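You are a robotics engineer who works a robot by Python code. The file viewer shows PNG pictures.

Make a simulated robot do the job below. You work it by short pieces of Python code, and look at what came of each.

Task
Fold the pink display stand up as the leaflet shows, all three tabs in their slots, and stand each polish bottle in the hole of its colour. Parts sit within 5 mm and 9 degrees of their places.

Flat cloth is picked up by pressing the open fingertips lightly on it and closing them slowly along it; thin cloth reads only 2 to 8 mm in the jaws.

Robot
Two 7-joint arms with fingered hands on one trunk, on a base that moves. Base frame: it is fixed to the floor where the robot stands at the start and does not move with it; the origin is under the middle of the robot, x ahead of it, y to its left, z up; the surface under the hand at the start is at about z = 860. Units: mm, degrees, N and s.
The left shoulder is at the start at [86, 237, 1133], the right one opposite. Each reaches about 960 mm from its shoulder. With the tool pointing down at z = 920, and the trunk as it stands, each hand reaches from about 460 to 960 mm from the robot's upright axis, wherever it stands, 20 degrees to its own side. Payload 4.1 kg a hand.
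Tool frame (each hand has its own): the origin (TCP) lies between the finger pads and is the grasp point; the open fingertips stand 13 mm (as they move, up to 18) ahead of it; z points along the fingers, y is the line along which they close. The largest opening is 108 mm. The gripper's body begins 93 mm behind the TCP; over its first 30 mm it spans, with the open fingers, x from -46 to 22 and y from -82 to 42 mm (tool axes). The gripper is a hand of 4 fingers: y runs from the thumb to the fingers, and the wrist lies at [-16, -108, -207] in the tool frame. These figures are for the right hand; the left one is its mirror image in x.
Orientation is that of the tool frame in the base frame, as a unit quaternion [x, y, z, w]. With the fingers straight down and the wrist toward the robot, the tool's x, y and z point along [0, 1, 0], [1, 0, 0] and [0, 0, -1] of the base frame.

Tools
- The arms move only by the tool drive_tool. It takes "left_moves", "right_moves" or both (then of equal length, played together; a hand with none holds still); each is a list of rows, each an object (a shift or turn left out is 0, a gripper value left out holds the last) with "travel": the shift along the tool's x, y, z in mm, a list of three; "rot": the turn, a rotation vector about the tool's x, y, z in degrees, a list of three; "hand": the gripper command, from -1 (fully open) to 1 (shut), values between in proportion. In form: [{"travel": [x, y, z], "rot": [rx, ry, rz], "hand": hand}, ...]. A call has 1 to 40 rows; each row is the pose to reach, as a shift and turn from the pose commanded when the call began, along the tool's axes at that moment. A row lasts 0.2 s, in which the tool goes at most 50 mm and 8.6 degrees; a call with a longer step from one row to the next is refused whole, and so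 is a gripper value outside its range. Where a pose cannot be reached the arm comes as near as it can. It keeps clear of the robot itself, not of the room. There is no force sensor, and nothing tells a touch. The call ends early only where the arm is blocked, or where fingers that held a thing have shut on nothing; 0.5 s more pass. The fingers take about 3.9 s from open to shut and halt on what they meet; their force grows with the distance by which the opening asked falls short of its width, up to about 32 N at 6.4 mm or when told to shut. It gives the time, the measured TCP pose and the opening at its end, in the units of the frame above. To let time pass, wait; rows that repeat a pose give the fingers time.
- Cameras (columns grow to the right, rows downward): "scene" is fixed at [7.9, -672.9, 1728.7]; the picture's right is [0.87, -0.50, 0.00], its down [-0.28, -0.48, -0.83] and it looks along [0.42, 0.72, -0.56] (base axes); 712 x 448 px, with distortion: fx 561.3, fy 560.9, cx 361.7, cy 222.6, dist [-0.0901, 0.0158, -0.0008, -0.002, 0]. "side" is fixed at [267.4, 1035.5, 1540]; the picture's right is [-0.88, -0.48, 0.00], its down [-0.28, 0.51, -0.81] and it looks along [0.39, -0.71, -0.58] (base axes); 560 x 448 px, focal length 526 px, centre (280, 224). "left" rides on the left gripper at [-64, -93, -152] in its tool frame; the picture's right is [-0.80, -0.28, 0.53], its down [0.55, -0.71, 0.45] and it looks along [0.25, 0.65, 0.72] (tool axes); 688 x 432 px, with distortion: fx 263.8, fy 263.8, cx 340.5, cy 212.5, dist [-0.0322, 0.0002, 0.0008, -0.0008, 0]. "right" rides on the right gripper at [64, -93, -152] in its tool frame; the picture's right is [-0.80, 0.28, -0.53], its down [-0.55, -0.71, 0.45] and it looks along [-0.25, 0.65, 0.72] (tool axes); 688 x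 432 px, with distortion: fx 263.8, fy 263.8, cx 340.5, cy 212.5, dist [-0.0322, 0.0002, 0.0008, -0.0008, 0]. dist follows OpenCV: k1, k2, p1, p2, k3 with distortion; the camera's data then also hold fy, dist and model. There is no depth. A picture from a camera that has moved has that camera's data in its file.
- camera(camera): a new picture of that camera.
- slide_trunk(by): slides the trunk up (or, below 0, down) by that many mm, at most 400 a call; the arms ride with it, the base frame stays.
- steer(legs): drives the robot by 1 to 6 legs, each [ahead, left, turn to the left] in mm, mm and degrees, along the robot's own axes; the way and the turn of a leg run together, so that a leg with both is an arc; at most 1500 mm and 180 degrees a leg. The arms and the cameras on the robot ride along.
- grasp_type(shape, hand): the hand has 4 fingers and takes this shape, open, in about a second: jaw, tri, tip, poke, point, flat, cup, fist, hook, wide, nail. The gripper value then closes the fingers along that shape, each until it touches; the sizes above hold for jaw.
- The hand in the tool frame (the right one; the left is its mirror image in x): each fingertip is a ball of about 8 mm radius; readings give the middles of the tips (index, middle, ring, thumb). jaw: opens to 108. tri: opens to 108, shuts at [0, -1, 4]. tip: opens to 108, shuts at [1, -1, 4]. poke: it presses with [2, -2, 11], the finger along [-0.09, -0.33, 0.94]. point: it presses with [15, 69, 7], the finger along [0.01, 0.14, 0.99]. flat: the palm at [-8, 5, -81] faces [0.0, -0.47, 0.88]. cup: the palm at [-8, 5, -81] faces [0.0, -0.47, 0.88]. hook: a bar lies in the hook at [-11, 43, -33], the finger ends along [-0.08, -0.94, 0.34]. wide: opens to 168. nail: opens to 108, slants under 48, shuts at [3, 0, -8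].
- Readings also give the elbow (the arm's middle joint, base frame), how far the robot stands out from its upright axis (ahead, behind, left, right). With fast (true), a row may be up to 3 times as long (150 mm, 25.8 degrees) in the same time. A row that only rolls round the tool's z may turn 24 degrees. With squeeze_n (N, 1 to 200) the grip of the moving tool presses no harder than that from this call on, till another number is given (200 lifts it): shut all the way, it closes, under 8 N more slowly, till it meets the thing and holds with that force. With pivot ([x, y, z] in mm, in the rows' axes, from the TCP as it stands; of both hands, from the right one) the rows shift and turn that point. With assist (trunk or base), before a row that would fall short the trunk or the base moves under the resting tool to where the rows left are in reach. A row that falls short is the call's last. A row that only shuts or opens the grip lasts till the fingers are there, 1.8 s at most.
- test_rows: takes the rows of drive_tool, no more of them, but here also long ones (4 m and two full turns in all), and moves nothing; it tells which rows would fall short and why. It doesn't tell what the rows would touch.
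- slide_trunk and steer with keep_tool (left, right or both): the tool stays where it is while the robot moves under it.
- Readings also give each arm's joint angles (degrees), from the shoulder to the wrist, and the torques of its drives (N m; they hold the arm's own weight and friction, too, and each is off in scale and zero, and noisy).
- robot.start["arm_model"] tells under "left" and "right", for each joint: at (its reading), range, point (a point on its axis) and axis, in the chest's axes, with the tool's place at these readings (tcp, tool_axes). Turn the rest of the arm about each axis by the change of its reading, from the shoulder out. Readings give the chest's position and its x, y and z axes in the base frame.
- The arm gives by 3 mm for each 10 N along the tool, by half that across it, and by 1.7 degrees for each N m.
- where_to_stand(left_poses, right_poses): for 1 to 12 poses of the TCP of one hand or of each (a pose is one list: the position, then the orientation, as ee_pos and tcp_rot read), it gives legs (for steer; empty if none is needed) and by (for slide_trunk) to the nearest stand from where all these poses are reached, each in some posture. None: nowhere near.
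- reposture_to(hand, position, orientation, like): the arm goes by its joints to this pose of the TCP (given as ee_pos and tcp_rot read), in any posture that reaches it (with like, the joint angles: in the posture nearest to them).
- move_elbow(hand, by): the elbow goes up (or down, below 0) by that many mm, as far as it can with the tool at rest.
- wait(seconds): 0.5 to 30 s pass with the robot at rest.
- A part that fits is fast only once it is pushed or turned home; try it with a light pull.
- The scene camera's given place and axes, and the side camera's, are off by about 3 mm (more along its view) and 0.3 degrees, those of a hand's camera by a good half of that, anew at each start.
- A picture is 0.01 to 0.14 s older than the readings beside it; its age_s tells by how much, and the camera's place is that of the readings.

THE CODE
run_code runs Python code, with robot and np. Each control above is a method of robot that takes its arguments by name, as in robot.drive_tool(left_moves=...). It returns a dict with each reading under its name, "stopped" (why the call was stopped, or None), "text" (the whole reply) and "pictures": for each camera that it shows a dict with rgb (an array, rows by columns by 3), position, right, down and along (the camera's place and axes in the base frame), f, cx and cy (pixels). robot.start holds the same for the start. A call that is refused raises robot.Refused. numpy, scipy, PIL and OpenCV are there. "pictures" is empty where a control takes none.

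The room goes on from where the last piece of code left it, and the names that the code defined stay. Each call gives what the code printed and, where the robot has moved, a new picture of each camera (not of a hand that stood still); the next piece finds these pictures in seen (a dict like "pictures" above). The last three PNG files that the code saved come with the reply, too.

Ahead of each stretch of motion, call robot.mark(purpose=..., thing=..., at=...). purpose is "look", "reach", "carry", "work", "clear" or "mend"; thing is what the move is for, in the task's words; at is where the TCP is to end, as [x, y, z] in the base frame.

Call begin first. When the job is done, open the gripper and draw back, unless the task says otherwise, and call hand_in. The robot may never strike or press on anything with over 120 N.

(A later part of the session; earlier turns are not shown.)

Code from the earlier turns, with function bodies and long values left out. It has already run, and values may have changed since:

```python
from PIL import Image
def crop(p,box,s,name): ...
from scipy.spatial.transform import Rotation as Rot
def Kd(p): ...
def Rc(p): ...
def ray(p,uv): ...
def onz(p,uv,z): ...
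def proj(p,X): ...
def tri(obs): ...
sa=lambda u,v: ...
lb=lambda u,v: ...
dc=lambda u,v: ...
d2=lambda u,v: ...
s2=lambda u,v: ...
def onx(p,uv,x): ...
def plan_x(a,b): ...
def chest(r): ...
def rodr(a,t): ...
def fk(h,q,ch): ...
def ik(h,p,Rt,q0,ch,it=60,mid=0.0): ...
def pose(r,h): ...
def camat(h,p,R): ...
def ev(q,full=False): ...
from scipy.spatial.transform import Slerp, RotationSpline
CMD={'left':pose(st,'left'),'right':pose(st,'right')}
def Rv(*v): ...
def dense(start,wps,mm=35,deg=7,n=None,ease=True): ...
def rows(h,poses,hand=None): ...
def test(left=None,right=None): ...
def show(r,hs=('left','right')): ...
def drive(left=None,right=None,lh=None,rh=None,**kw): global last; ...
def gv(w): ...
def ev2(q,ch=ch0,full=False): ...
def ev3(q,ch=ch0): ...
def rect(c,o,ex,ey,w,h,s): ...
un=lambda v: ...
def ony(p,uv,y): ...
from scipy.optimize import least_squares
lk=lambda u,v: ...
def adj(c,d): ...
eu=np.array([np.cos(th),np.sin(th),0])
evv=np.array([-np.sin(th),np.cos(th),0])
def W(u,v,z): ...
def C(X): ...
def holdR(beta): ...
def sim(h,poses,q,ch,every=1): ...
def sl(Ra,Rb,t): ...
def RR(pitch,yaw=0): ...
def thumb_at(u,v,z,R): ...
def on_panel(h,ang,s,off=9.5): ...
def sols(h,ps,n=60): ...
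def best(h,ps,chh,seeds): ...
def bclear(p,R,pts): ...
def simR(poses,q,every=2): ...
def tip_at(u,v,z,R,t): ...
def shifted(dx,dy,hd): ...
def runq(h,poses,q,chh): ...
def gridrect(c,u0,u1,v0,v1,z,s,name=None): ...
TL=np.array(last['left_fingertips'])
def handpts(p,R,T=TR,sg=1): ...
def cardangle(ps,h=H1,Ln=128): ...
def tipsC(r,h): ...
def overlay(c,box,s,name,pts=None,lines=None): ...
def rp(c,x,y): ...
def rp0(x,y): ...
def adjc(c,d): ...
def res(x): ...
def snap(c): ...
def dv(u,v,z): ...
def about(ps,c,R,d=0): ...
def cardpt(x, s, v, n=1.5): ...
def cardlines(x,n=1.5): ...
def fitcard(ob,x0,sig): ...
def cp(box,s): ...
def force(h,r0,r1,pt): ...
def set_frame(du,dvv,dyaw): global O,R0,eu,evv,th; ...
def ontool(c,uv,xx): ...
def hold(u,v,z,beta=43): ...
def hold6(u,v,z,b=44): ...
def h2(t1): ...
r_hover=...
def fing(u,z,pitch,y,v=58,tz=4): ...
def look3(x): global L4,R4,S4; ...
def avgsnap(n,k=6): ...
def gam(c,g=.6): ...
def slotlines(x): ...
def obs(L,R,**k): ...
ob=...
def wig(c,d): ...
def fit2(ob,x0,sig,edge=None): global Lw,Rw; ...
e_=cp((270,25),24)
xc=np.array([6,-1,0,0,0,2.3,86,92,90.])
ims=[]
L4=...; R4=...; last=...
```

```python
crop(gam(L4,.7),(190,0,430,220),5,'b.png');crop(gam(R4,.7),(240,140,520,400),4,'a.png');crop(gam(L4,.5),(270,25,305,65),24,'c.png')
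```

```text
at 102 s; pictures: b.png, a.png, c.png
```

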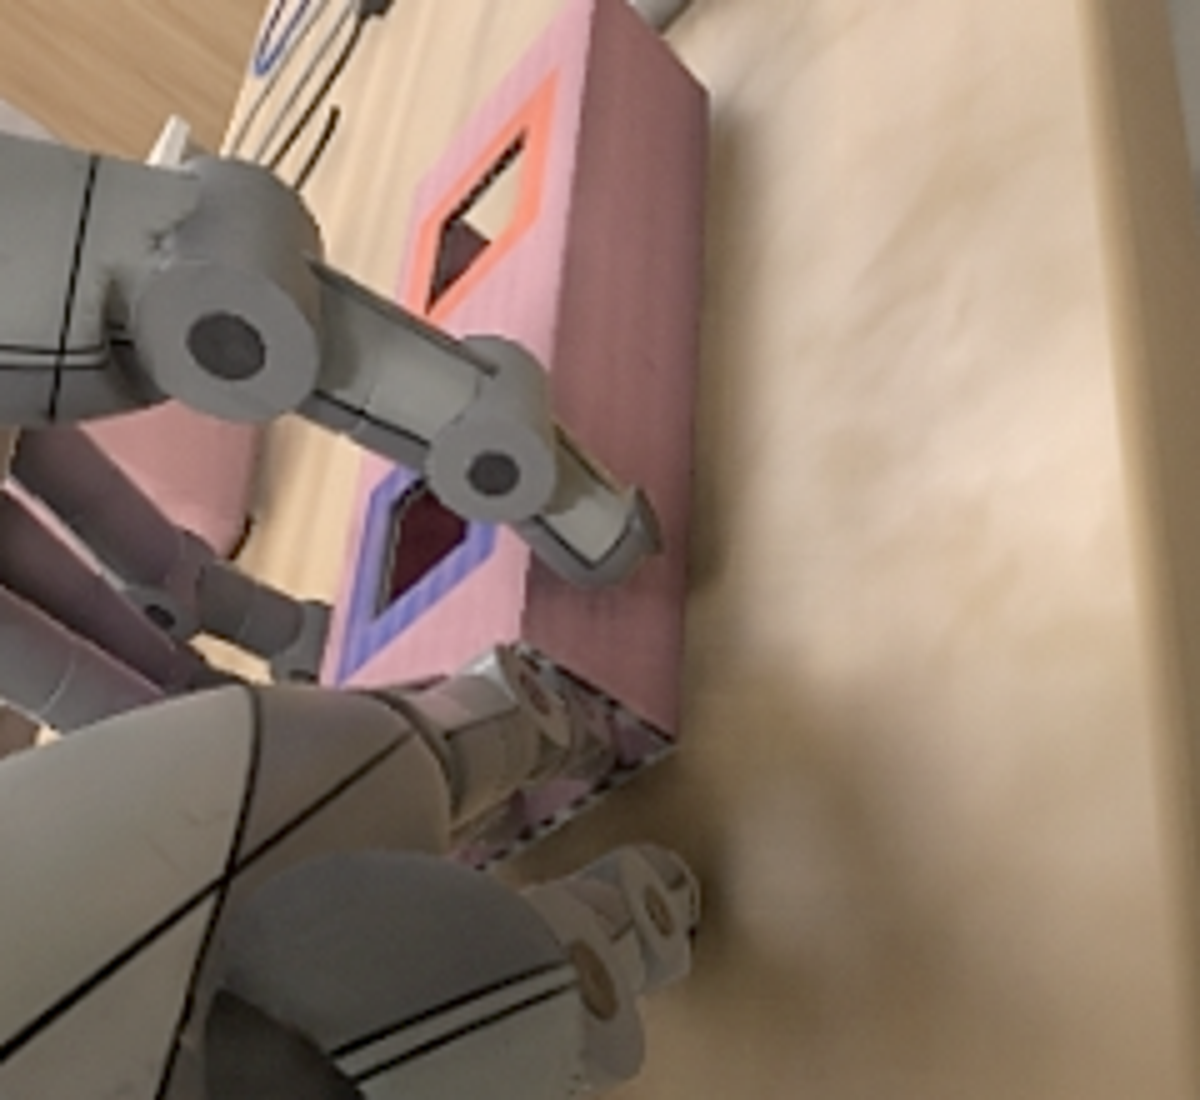

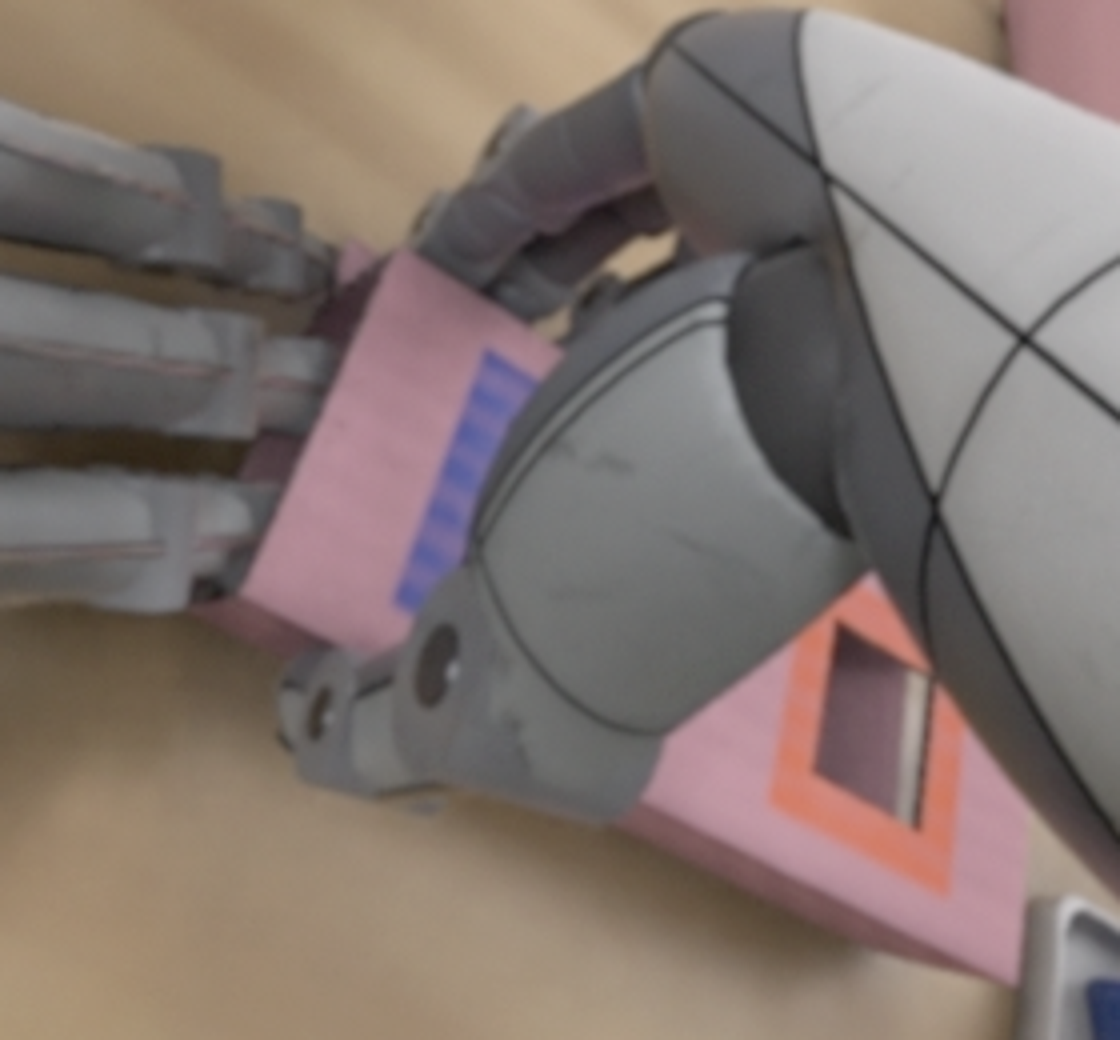

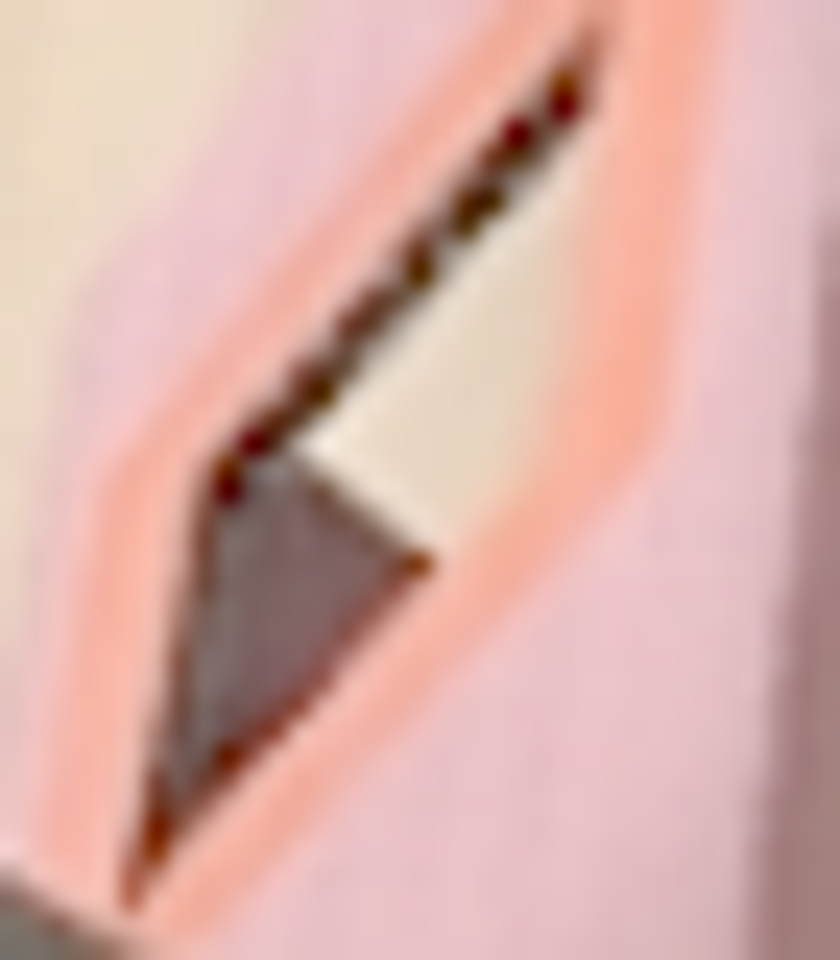

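```python
ob=obs(dict(onr=(560,67),ofr=(422,224),onl=(538,216),bfl=(336,691),bfr=(372,490),bnl=(492,558),t3r=(416,186),t2l=(516,648),c1l=(678,744),c1r=(709,95)),
 dict(bfl=(486,347),bnl=(391,602),t2l=(243,595),onl=(769,800),onr=(948,899),t2r=(1017,986),bl=(348,240),c1l=(190,608),c1r=(872,945)))
xc=fit2(ob,[5,0,0,0,0,2,84,94,88],np.array([3,3,.5,.3,.3,2,10,10,10]),[e_(310,462),e_(435,560)])
overlay(gam(Rw,.6),(240,140,520,400),4,'b.png',None,cardlines(xc,-1.5)+slotlines(xc))
```

```text
[7.4, -2.1, -0.0, -0.1, 0.5, 2.3, 83.9, 92.6, 90.4] cam [0.2, 0.1, -0.8, -0.0, -0.2, 0.1, -0.5, 0.1, 1.0, 0.4, -0.2, -0.1] res [-0.4, 0.6, 0.3, -0.3, -0.0, 0.6, 0.2, -1.1, 0.0, 1.0, 0.4, -0.6, -0.6, -0.5, -0.1, -0.3, 0.0, 1.0, 0.1, -0.3, 0.5, 2.7, 1.2, 0.6, -0.2, -0.8, 0.5, 0.7, -1.3, -1.6, -0.1, -0.8, 0.9, -1.3, -2.8, -0.8, 1.5, 1.1, 0.3, -0.2]
sd [1.2 1.  0.5 0.2 0.3 0.2 0.6 0.5 1.5] sd th12 0.46
rel: c2 [-3.4  0.  30.3] c3 [62.8  0.  34.4] tab [64.6  0.   1.7]
at 102 s; pictures: b.png
```

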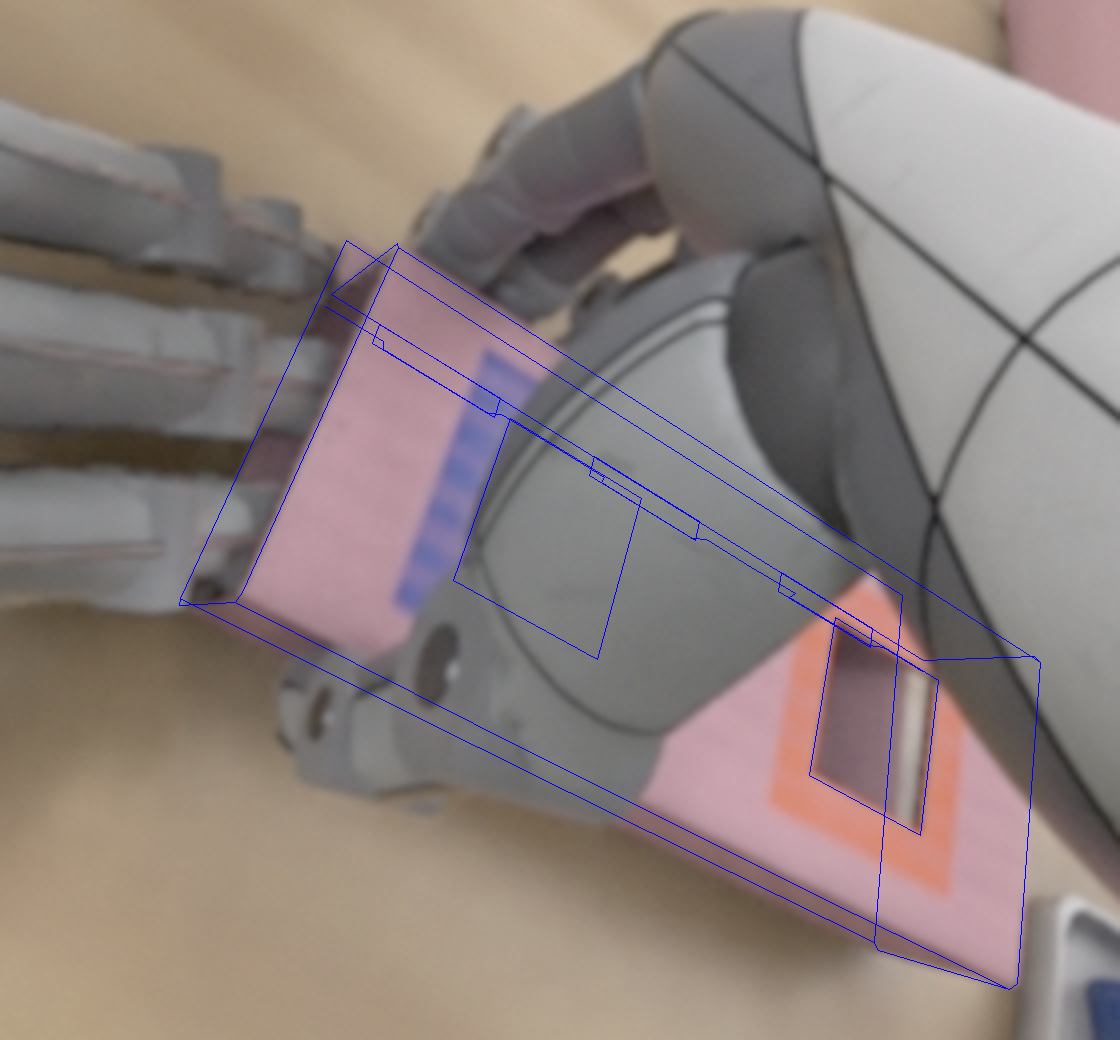

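```python
w1=fing(83,8,99.3,55,v=57.5);tg=fing(83.3,3.8,101.2,55,v=57.5)
robot.mark(purpose='work',thing='tabs of the pink display stand',at=tg[0].tolist())
r=drive(right=dense(CMD['right'],[w1,tg],n=6))
look3(xc)
crop(gam(L4,.7),(190,0,430,220),5,'b.png');crop(gam(R4,.7),(240,140,520,400),4,'a.png');crop(gam(L4,.5),(270,25,305,65),24,'c.png')
```

```text
t 103.7 stopped None chest [3.4, 219.2, 1124.2]
right [579.1 314.7 883.8] err [0.9 0.5 2.1] [ 0.2 -1.   0.2] open 69.2 
  q [91.0, 17.5, -75.8, 81.6, -114.4, 79.3, -104.9] elbow [451.4, -34.8, 1149.9] 
  tq [18.39, 8.08, 6.95, 1.4, 0.0, -0.79, -0.07] 
  tips [[8.9, 47.6, 3.2], [-9.6, 48.6, 4.1], [-26.9, 47.9, -0.6], [-4.4, -35.7, 2.7]]
[[ 21.3  78.2   4. ]
 [ 48.9  81.7   5.3]
 [ 63.5 100.3  15.7]
 [ -3.4 122.4   7.4]] [[77.3 77.   8.9]
 [78.2 58.5  7.8]
 [78.4 41.2 12.5]
 [-4.5 63.4 24.2]] [ 3.3 -2.6 12.5]
at 104 s; pictures: scene, side, b.png, a.png, c.png
```

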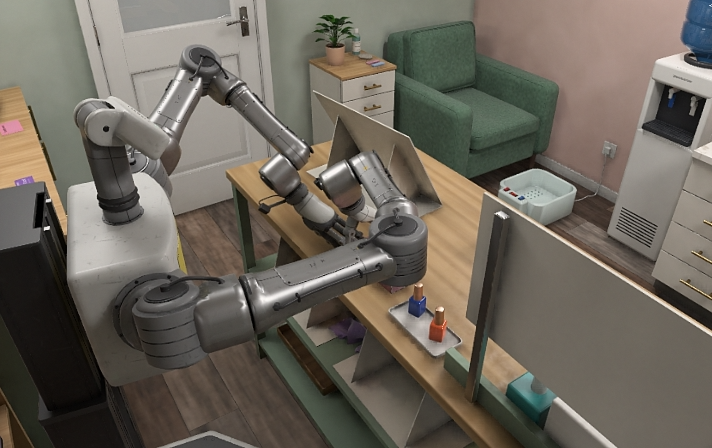

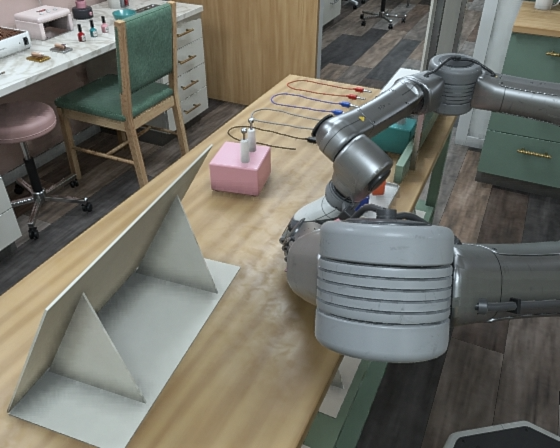

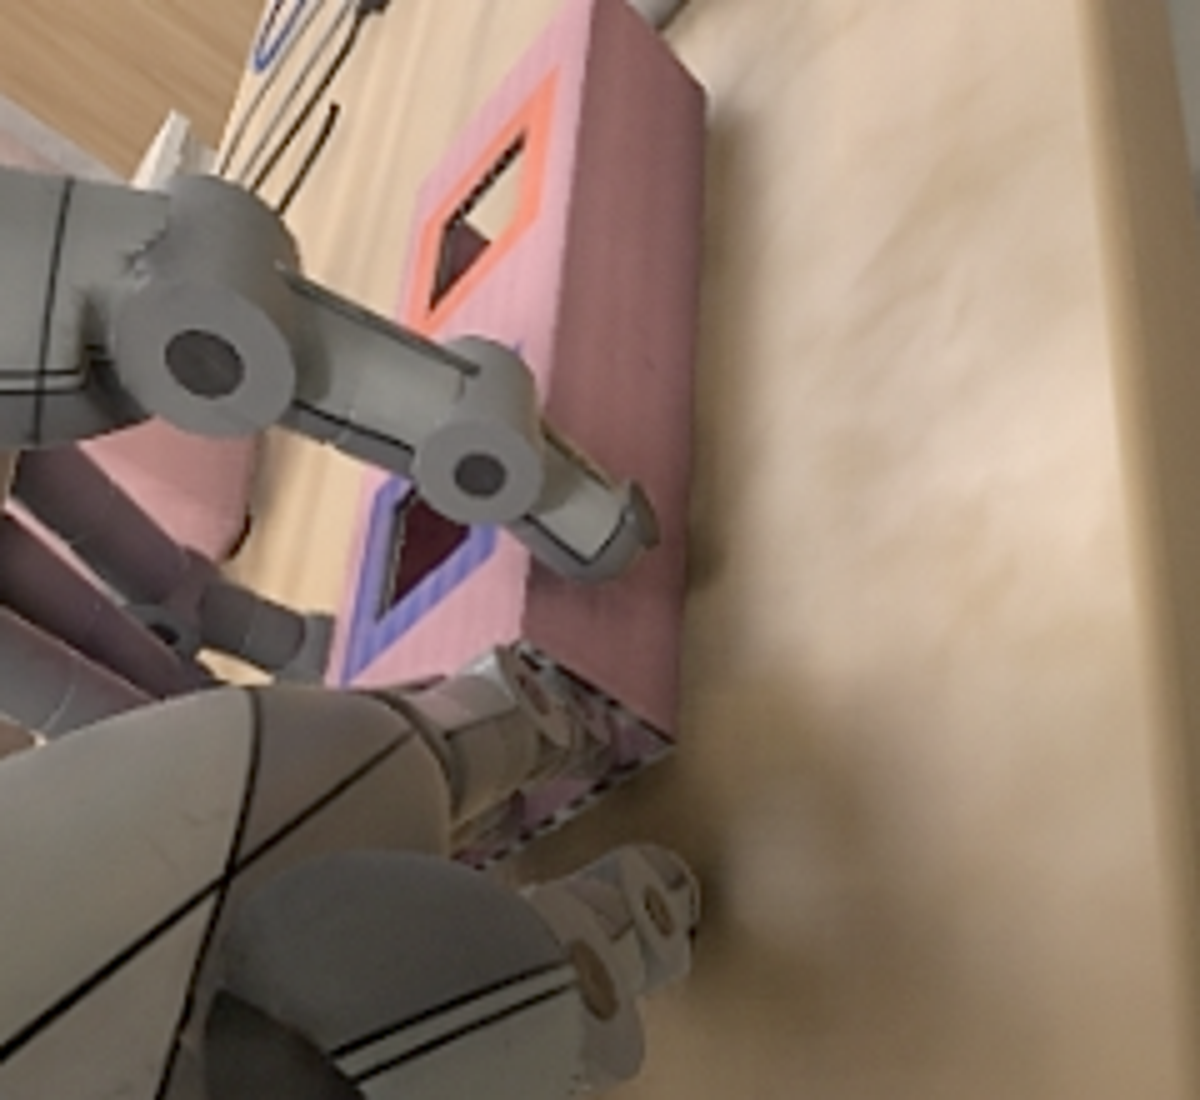

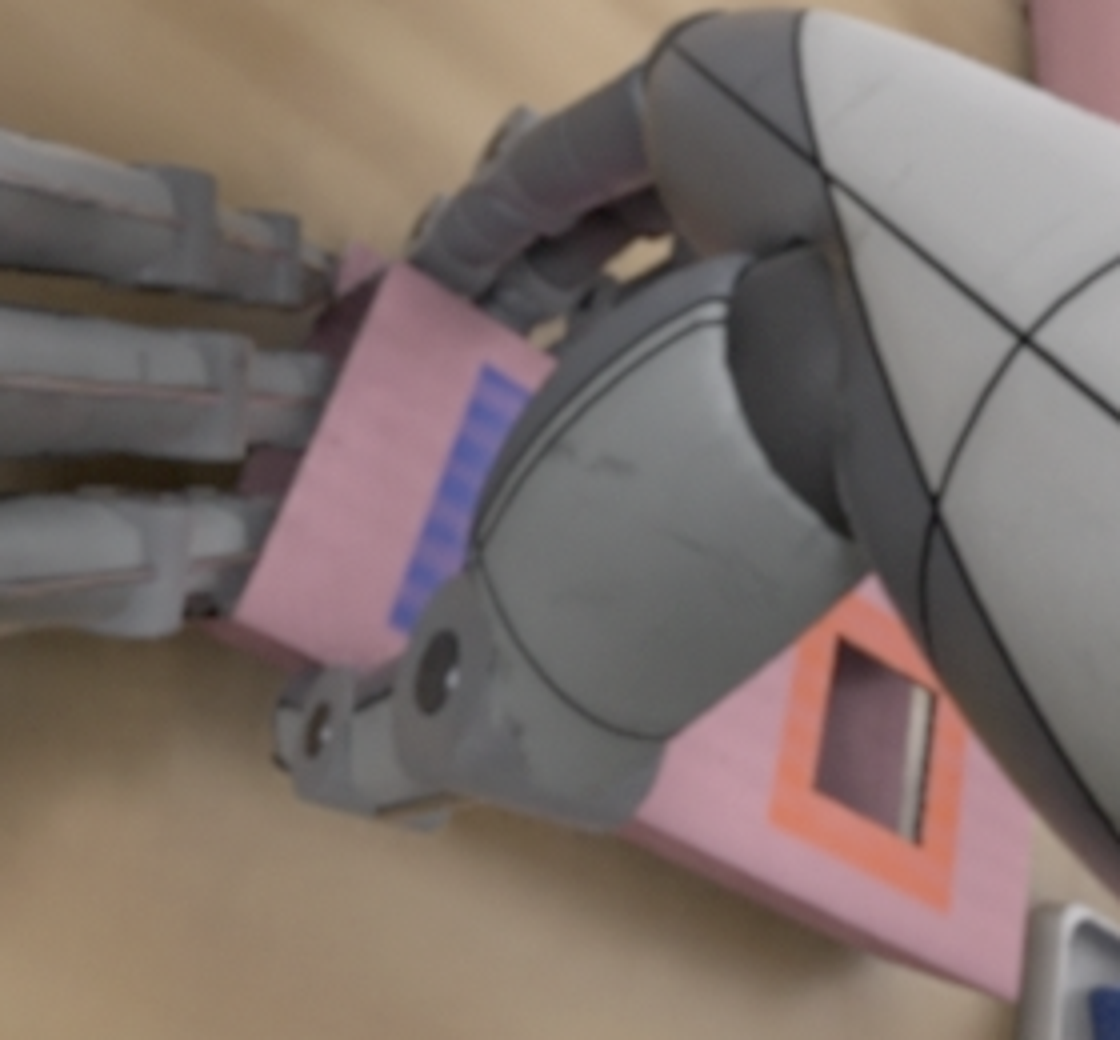

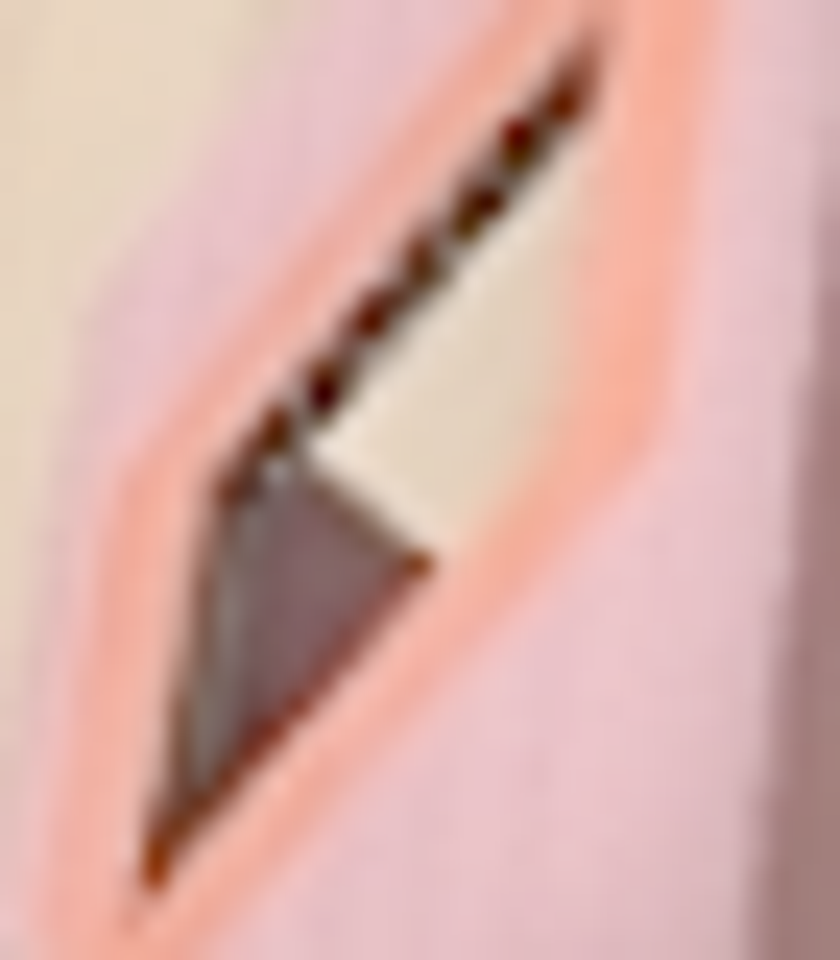

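```python
L5,R5=L4,R4
w1=fing(84,7.6,100.3,55,v=57.5);w2=fing(87.8,7.4,100.3,55,v=57.5);tg=fing(87.8,4.2,101,55,v=57.5)
robot.mark(purpose='work',thing='tabs of the pink display stand',at=tg[0].tolist())
r=drive(right=[w1]+dense(w1,[w2],n=3)+dense(w2,[tg],n=2))
look3(xc)
crop(gam(L4,.7),(190,0,430,220),5,'b.png');crop(gam(R4,.7),(240,140,520,400),4,'a.png');crop(gam(L4,.5),(270,25,305,65),24,'c.png')
```

```text
t 105.4 stopped None chest [3.5, 219.2, 1124.2]
right [581.4 315.4 884.2] err [-1.2  1.   2.3] [ 0.2 -0.8  0.2] open 69.8 
  q [91.1, 17.3, -75.8, 80.8, -114.2, 79.1, -105.6] elbow [452.8, -28.9, 1152.1] 
  tq [19.02, 9.39, 7.67, 0.97, -0.71, -0.81, 0.12] 
  tips [[9.0, 45.0, 5.7], [-10.2, 47.1, 3.9], [-26.1, 46.0, -0.5], [-4.3, -37.9, 2.5]]
[[ 22.7  78.7   4.2]
 [ 50.3  82.4   5.4]
 [ 64.7 101.1  15.8]
 [ -2.3 122.8   7.5]] [[76.7 77.7  7.3]
 [79.1 58.5  8.7]
 [78.9 42.6 13.2]
 [-4.3 64.1 25.2]] [ 5.4 -3.4 11.5]
at 105 s; pictures: scene, right, left, side, b.png, a.png, c.png
```

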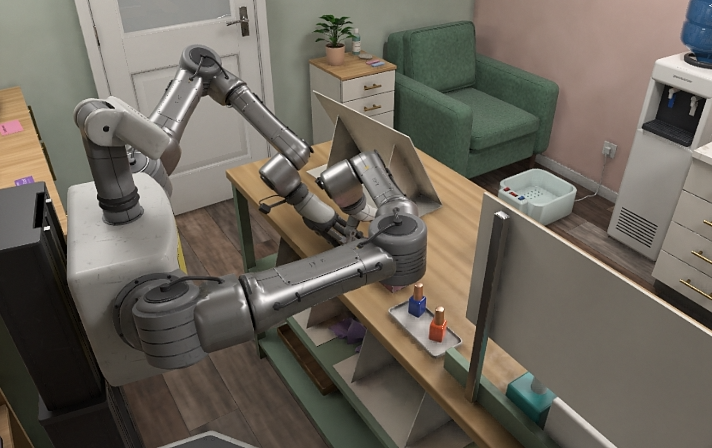

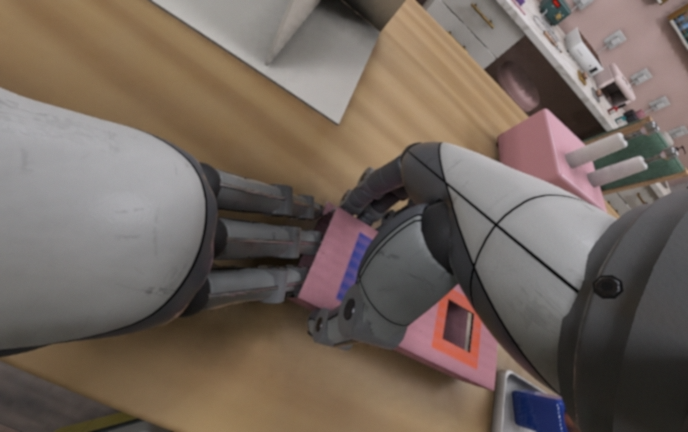

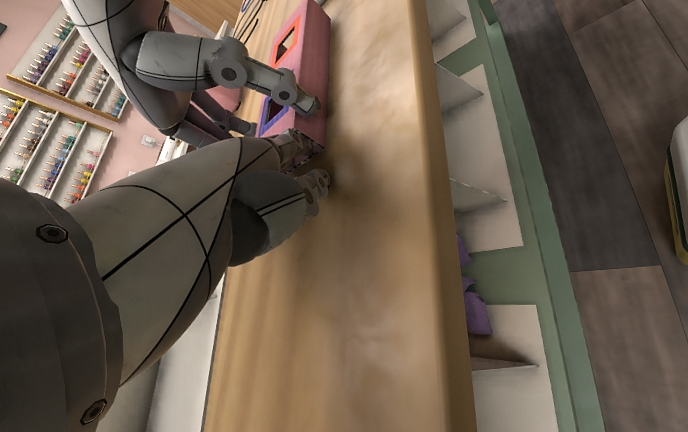

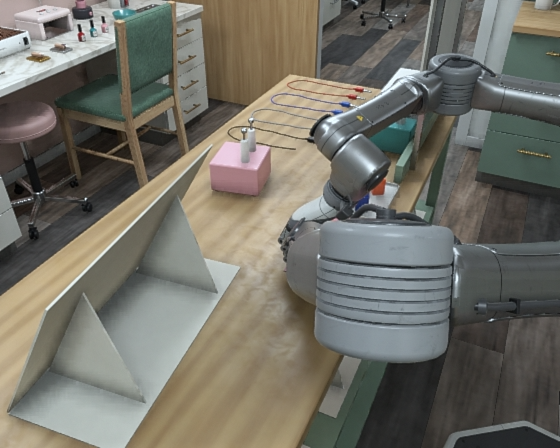

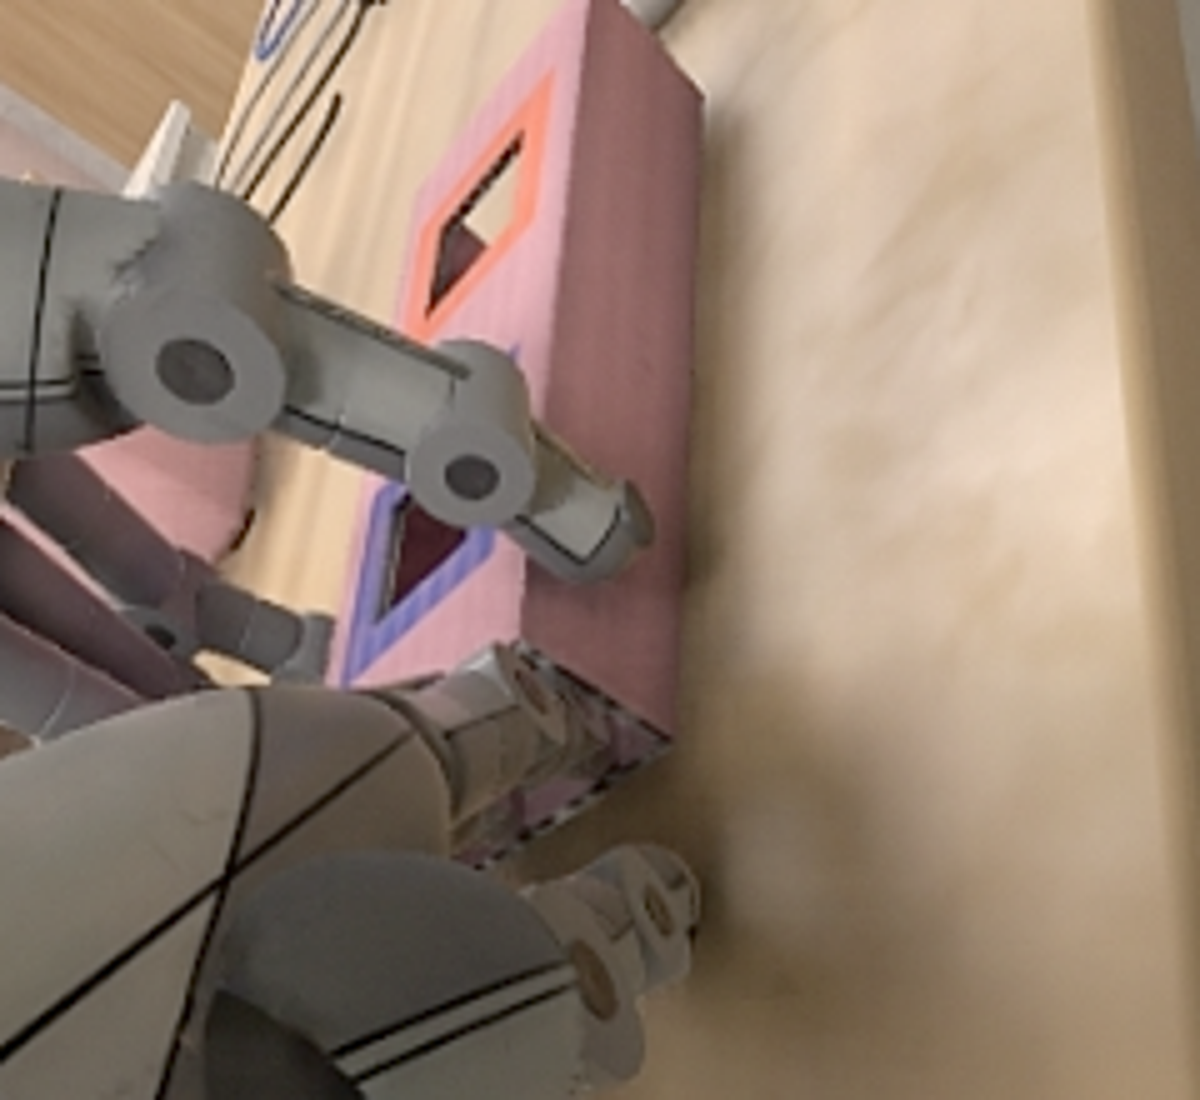

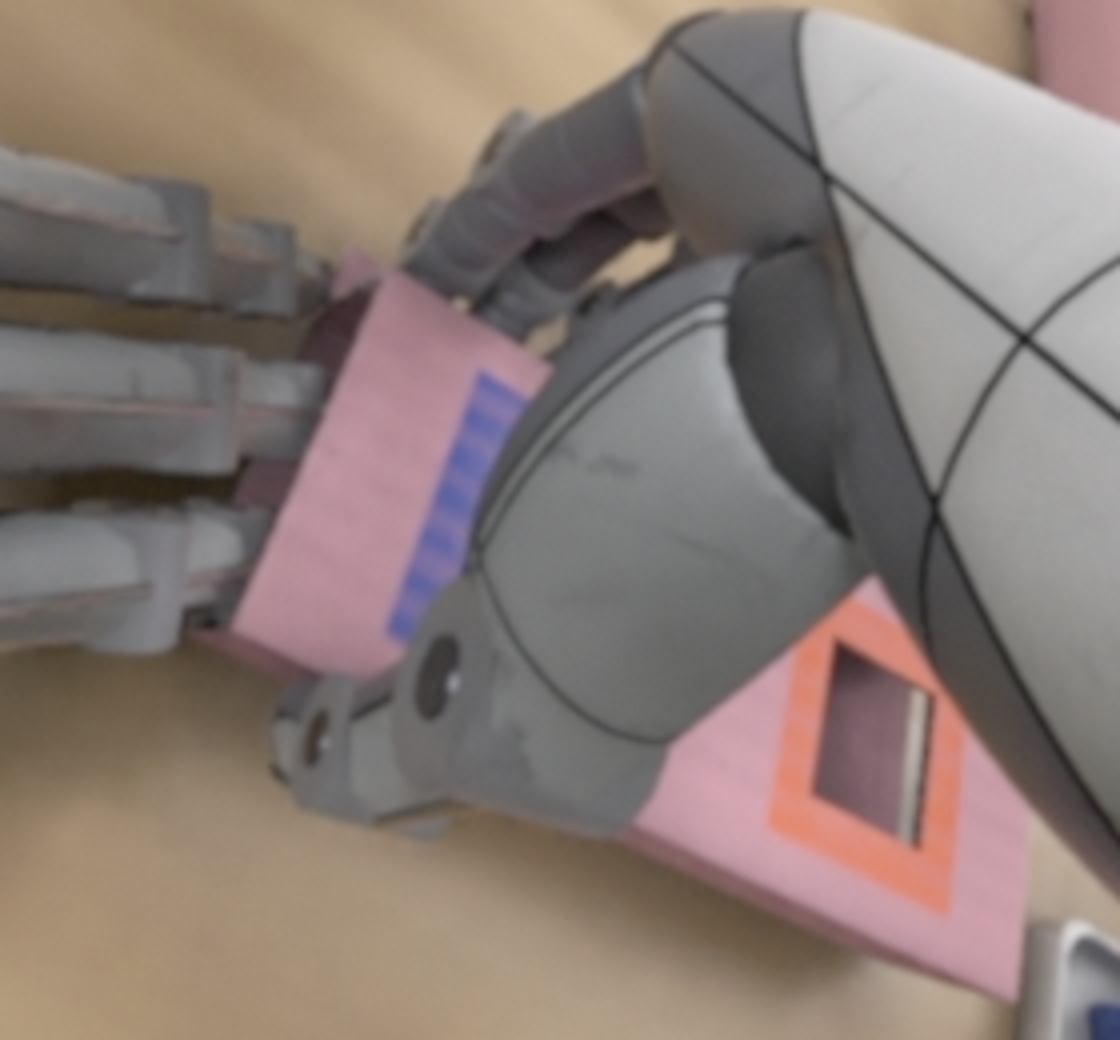

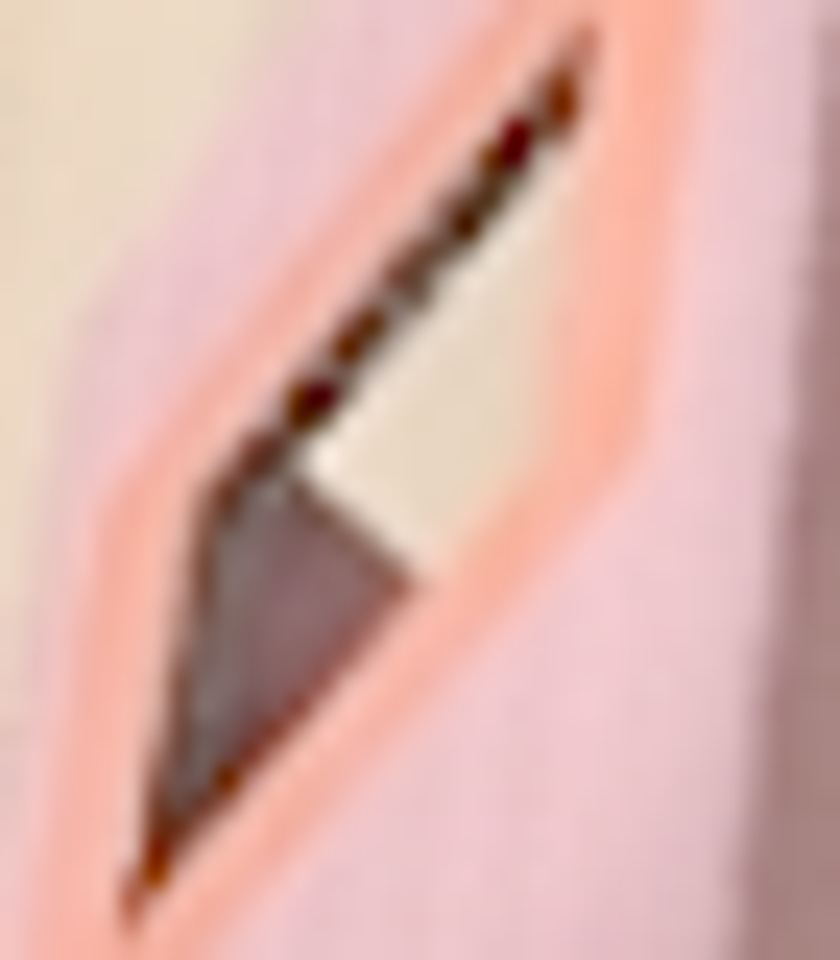

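```python
ob=obs(dict(onr=(555,67),ofr=(420,228),onl=(535,218),bfr=(375,491),bnl=(491,558),t3r=(415,190),t2l=(515,647),c1l=(675,740),c1r=(704,96)),
 dict(bfl=(478,369),bnl=(385,632),t2l=(231,630),onl=(767,826),onr=(948,916),t2r=(1017,1003),bl=(350,247),c1l=(186,633),c1r=(868,955)))
xc=fit2(ob,[7,0,0,0,0,2,84,94,88],np.array([3,3,.5,.3,.3,2,10,10,10]),[e_(305,490),e_(420,585)])
overlay(gam(Rw,.5),(305,190,355,245),18,'b.png',None,cardlines(xc,1.5)[:3]+cardlines(xc,-1.5)[:1])
crop(gam(R4,.5),(305,190,355,245),18,'a.png')
print(TL,r_hover['left_fingertips'],tipsC(r_hover,'left'))
print([ (j['range']) for j in robot.start['arm_model']['left']['joints']] if 'joints' in robot.start['arm_model']['left'] else robot.start['arm_model']['left'])
```

```text
[10.7, -2.2, -0.3, -0.2, 0.2, 2.9, 84.1, 93.8, 86.7] cam [-0.3, 0.3, -0.1, -0.1, -0.1, 0.1, -0.1, -0.0, 1.3, 0.2, -0.2, -0.2] res [-0.3, 0.8, 0.6, -0.5, -0.1, 0.3, -0.2, 1.1, 0.4, -0.9, -0.5, -0.6, -0.1, -0.7, 0.1, 1.1, -0.1, -0.4, 1.2, 2.8, 1.0, 0.9, 0.4, -0.8, 0.4, 0.0, -1.6, -1.1, -0.3, -0.7, 0.2, -0.9, -3.3, -1.3, 2.4, 1.1, 0.3, -0.2]
sd [1.2 1.  0.5 0.2 0.3 0.2 0.6 0.6 1.6] sd th12 0.48
rel: c2 [-3.3  0.  30.3] c3 [63.   0.  32.8] tab [66.   0.   0.2]
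[[-13.6 103.8 -27. ]
 [ 10.4 114.5 -21.3]
 [ 35.6 104.9 -26.1]
 [-14.6  54.  -30.8]] [[-13.0, 103.7, -25.7], [10.6, 113.9, -21.0], [35.6, 104.9, -26.1], [-14.0, 53.7, -30.3]] [[ 20.2  85.   13.8]
 [ 46.2  87.1  14.8]
 [ 62.5 105.8  25.7]
 [ -4.8 128.4  18.3]]
{'at': [48.92, 93.69, -10.46, 118.09, -89.82, 89.62, -138.91], 'range': [[-66.0, 170.0], [-23.0, 147.0], [-147.0, 147.0], [2.0, 144.0], [-164.0, 164.0], [-115.0, 115.0], [-172.0, 172.0]], 'point': [[65.8, 164.6, 0.7], [82.2, 236.0, 8.0], [102.3, 347.9, 24.3], [173.8, 601.8, 81.0], [253.9, 556.1, 141.4], [355.2, 359.3, 216.6], [388.6, 359.4, 172.9]], 'axis': [[0.0011, -0.9551, -0.2964], [0.6545, -0.2234, 0.7223], [-0.1754, -0.9741, -0.1424], [0.6045, 0.0076, -0.7966], [-0.603, 0.6579, -0.4512], [0.5225, 0.7531, 0.3998], [-0.6069, -0.0009, 0.7948]], 'slides': [False, False, False, False, False, False, False], 'tcp': [464.8, 343.4, 10.3], 'tool_axes': [[0.0001, 1.0, 0.0012], [1.0, -0.0001, 0.0063], [0.0063, 0.0012, -1.0]]}
at 105 s; pictures: b.png, a.png
```

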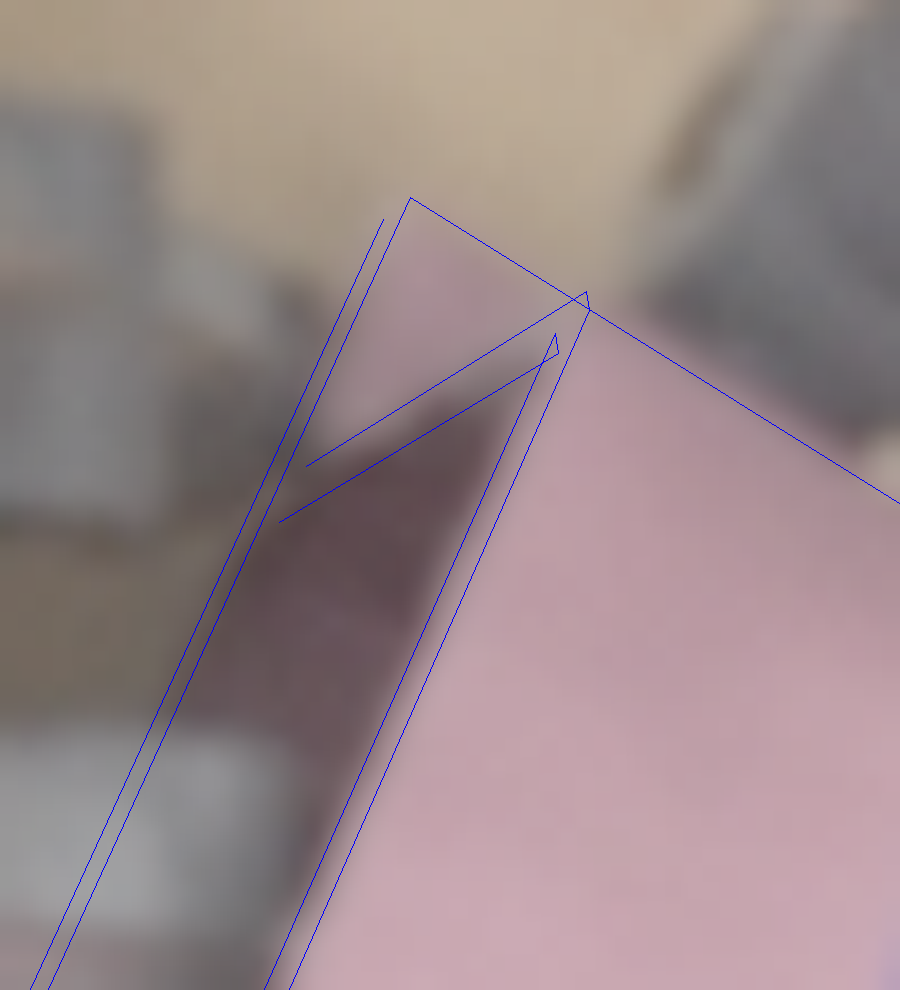

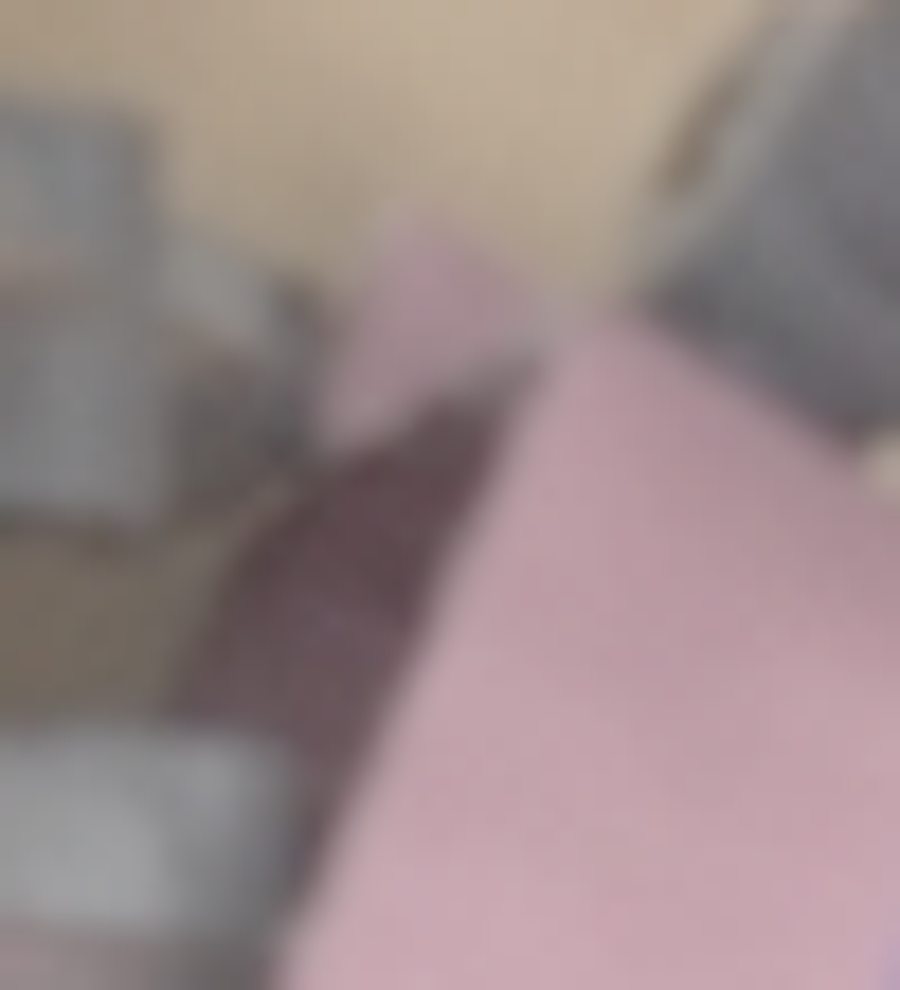

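```python
pl,Rl=CMD['left'];i0=C(pl+Rl@TL[0]);print(i0)
R1=Rv(*(evv*4))@Rl
def li(u,v,z,R=Rl):return (W(u,v,z)-R@TL[0],R)
wp=[li(i0[0]+1,i0[1]+.5,6.5),li(i0[0]+3,101,10),li(i0[0]+6,107,26,Rv(*(evv*2))@Rl),li(28,102,48,R1),li(30,84,50,R1),li(30,81,44,R1)]
print(C(wp[-1][0]+TL@R1.T))
ps=dense(CMD['left'],wp[:1],n=3)+dense(wp[0],wp[1:],mm=10)
print(len(ps));t=test(left=ps)
pr,Rr_=CMD['right'];print('rcam',C(pr+Rr_@np.array([64,-93,-152])),'lwrist',C(wp[-1][0]+R1@np.array([16,-108,-207])),'lpalm',C(wp[-1][0]+R1@np.array([8,5,-81])),'lcam',C(wp[-1][0]+R1@np.array([-64,-93,-152])))
```

```text
[19.2 80.4 -9.1]
[[ 30.   81.   44. ]
 [ 56.8  83.   42.2]
 [ 73.8 101.6  52.7]
 [  5.8 123.9  52.1]]
14
left hand would fall short: row 9, 10, 11, 12, 13, 14 (row 9: joint 3, 7 at its end (1 is at the shoulder); short by 10.0 mm and 1.0 degrees; another posture of the arm reaches the last pose; with assist the robot looks for a place from which the rows are in reach)
left fingertips at the last pose, as now bent (base frame): [[577.0, 329.0, 907.0], [605.0, 333.0, 906.0], [619.0, 351.0, 916.0], [551.0, 371.0, 915.0]]
rcam [-27.7 131.5 185.6] lwrist [-65.2 250.4 244.9] lpalm [ -3.6 168.5 110. ] lcam [-121.3  211.7  174.1]
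at 105 s; pictures: scene, side
```

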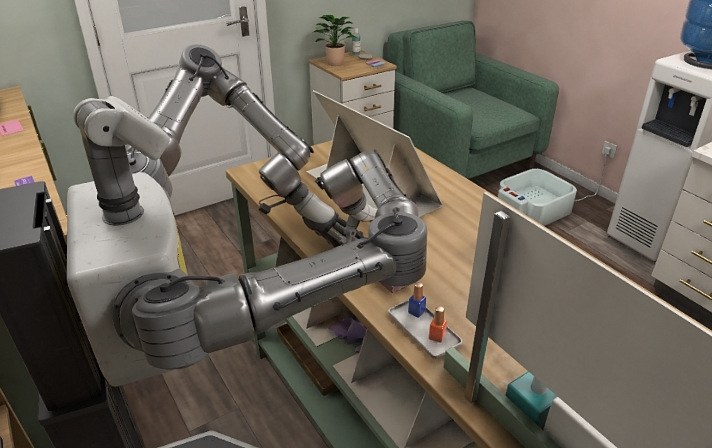

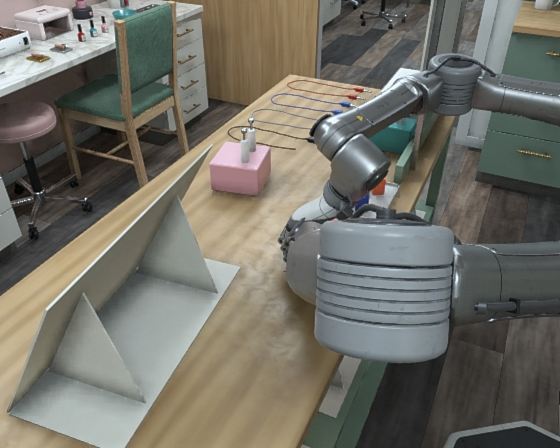

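```python
def lpath(R1,uu=30,vv=81):
    Rh=Slerp([0,1],Rot.from_matrix([Rl,R1]))(.5).as_matrix()
    wp=[li(20,81.5,6),li(22,101,10),li(25,108,26,Rh),li(uu-2,102,48,R1),li(uu,vv+3,51,R1),li(uu,vv,45,R1)]
    return dense(CMD['left'],wp[:1],n=3)+dense(wp[0],wp[1:],mm=10,deg=4)
for yaw,roll,tilt in [(0,0,0),(0,0,8),(0,4,8),(8,0,0),(8,4,0),(8,4,8),(0,-4,0),(0,0,-8),(15,6,5),(0,4,15)]:
    R1=Rv(0,0,yaw)@Rv(*(eu*tilt))@Rv(*(evv*roll))@Rl
    ps=lpath(R1)
    t=robot.test_rows(left_moves=rows('left',ps))
    print(yaw,roll,tilt,t['text'].split('\n')[0][:170]);print('   ',C(ps[-1][0]+TL@R1.T).round(0).tolist(),C(ps[-1][0]+R1@np.array([16,-108,-207])))
```

```text
0 0 0 every row is in reach
    [[30.0, 81.0, 45.0], [57.0, 83.0, 45.0], [73.0, 102.0, 57.0], [5.0, 124.0, 51.0]] [-79.  250.4 238.7]
0 0 8 every row is in reach
    [[30.0, 81.0, 45.0], [57.0, 83.0, 45.0], [73.0, 100.0, 59.0], [5.0, 123.0, 57.0]] [-79.  221.8 260.4]
0 4 8 left hand would fall short: row 11, 12, 13, 14 (row 11: joint 3, 7 at its end (1 is at the shoulder); short by 12.0 mm and 1.0 degrees; another posture of the arm reaches
    [[30.0, 81.0, 45.0], [57.0, 83.0, 43.0], [74.0, 100.0, 56.0], [6.0, 122.0, 59.0]] [-65.2 220.8 267.5]
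8 0 0 every row is in reach
    [[30.0, 81.0, 45.0], [56.0, 87.0, 45.0], [70.0, 107.0, 57.0], [-0.0, 120.0, 51.0]] [-101.5  233.6  238.7]
8 4 0 every row is in reach
    [[30.0, 81.0, 45.0], [56.0, 87.0, 43.0], [71.0, 108.0, 54.0], [0.0, 120.0, 53.0]] [-87.9 235.5 245.9]
8 4 8 every row is in reach
    [[30.0, 81.0, 45.0], [56.0, 87.0, 43.0], [71.0, 106.0, 56.0], [0.0, 119.0, 59.0]] [-83.8 206.2 267.5]
0 -4 0 every row is in reach
    [[30.0, 81.0, 45.0], [57.0, 83.0, 47.0], [72.0, 102.0, 60.0], [5.0, 124.0, 50.0]] [-92.3 250.4 230.7]
0 0 -8 every row is in reach
    [[30.0, 81.0, 45.0], [57.0, 83.0, 45.0], [73.0, 103.0, 54.0], [5.0, 124.0, 45.0]] [-79.  275.8 213.3]
15 6 5 every row is in reach
    [[30.0, 81.0, 45.0], [55.0, 90.0, 42.0], [67.0, 112.0, 54.0], [-4.0, 115.0, 58.0]] [-94.3 204.1 263.1]
0 4 15 left hand would fall short: row 13, 14, 15 (row 13: joint 3, 7 at its end (1 is at the shoulder); short by 9.0 mm and 2.0 degrees; another posture of the arm reaches the 
    [[30.0, 81.0, 45.0], [57.0, 83.0, 44.0], [74.0, 99.0, 59.0], [6.0, 120.0, 64.0]] [-65.2 192.7 282.9]
at 105 s; pictures: scene, side
```

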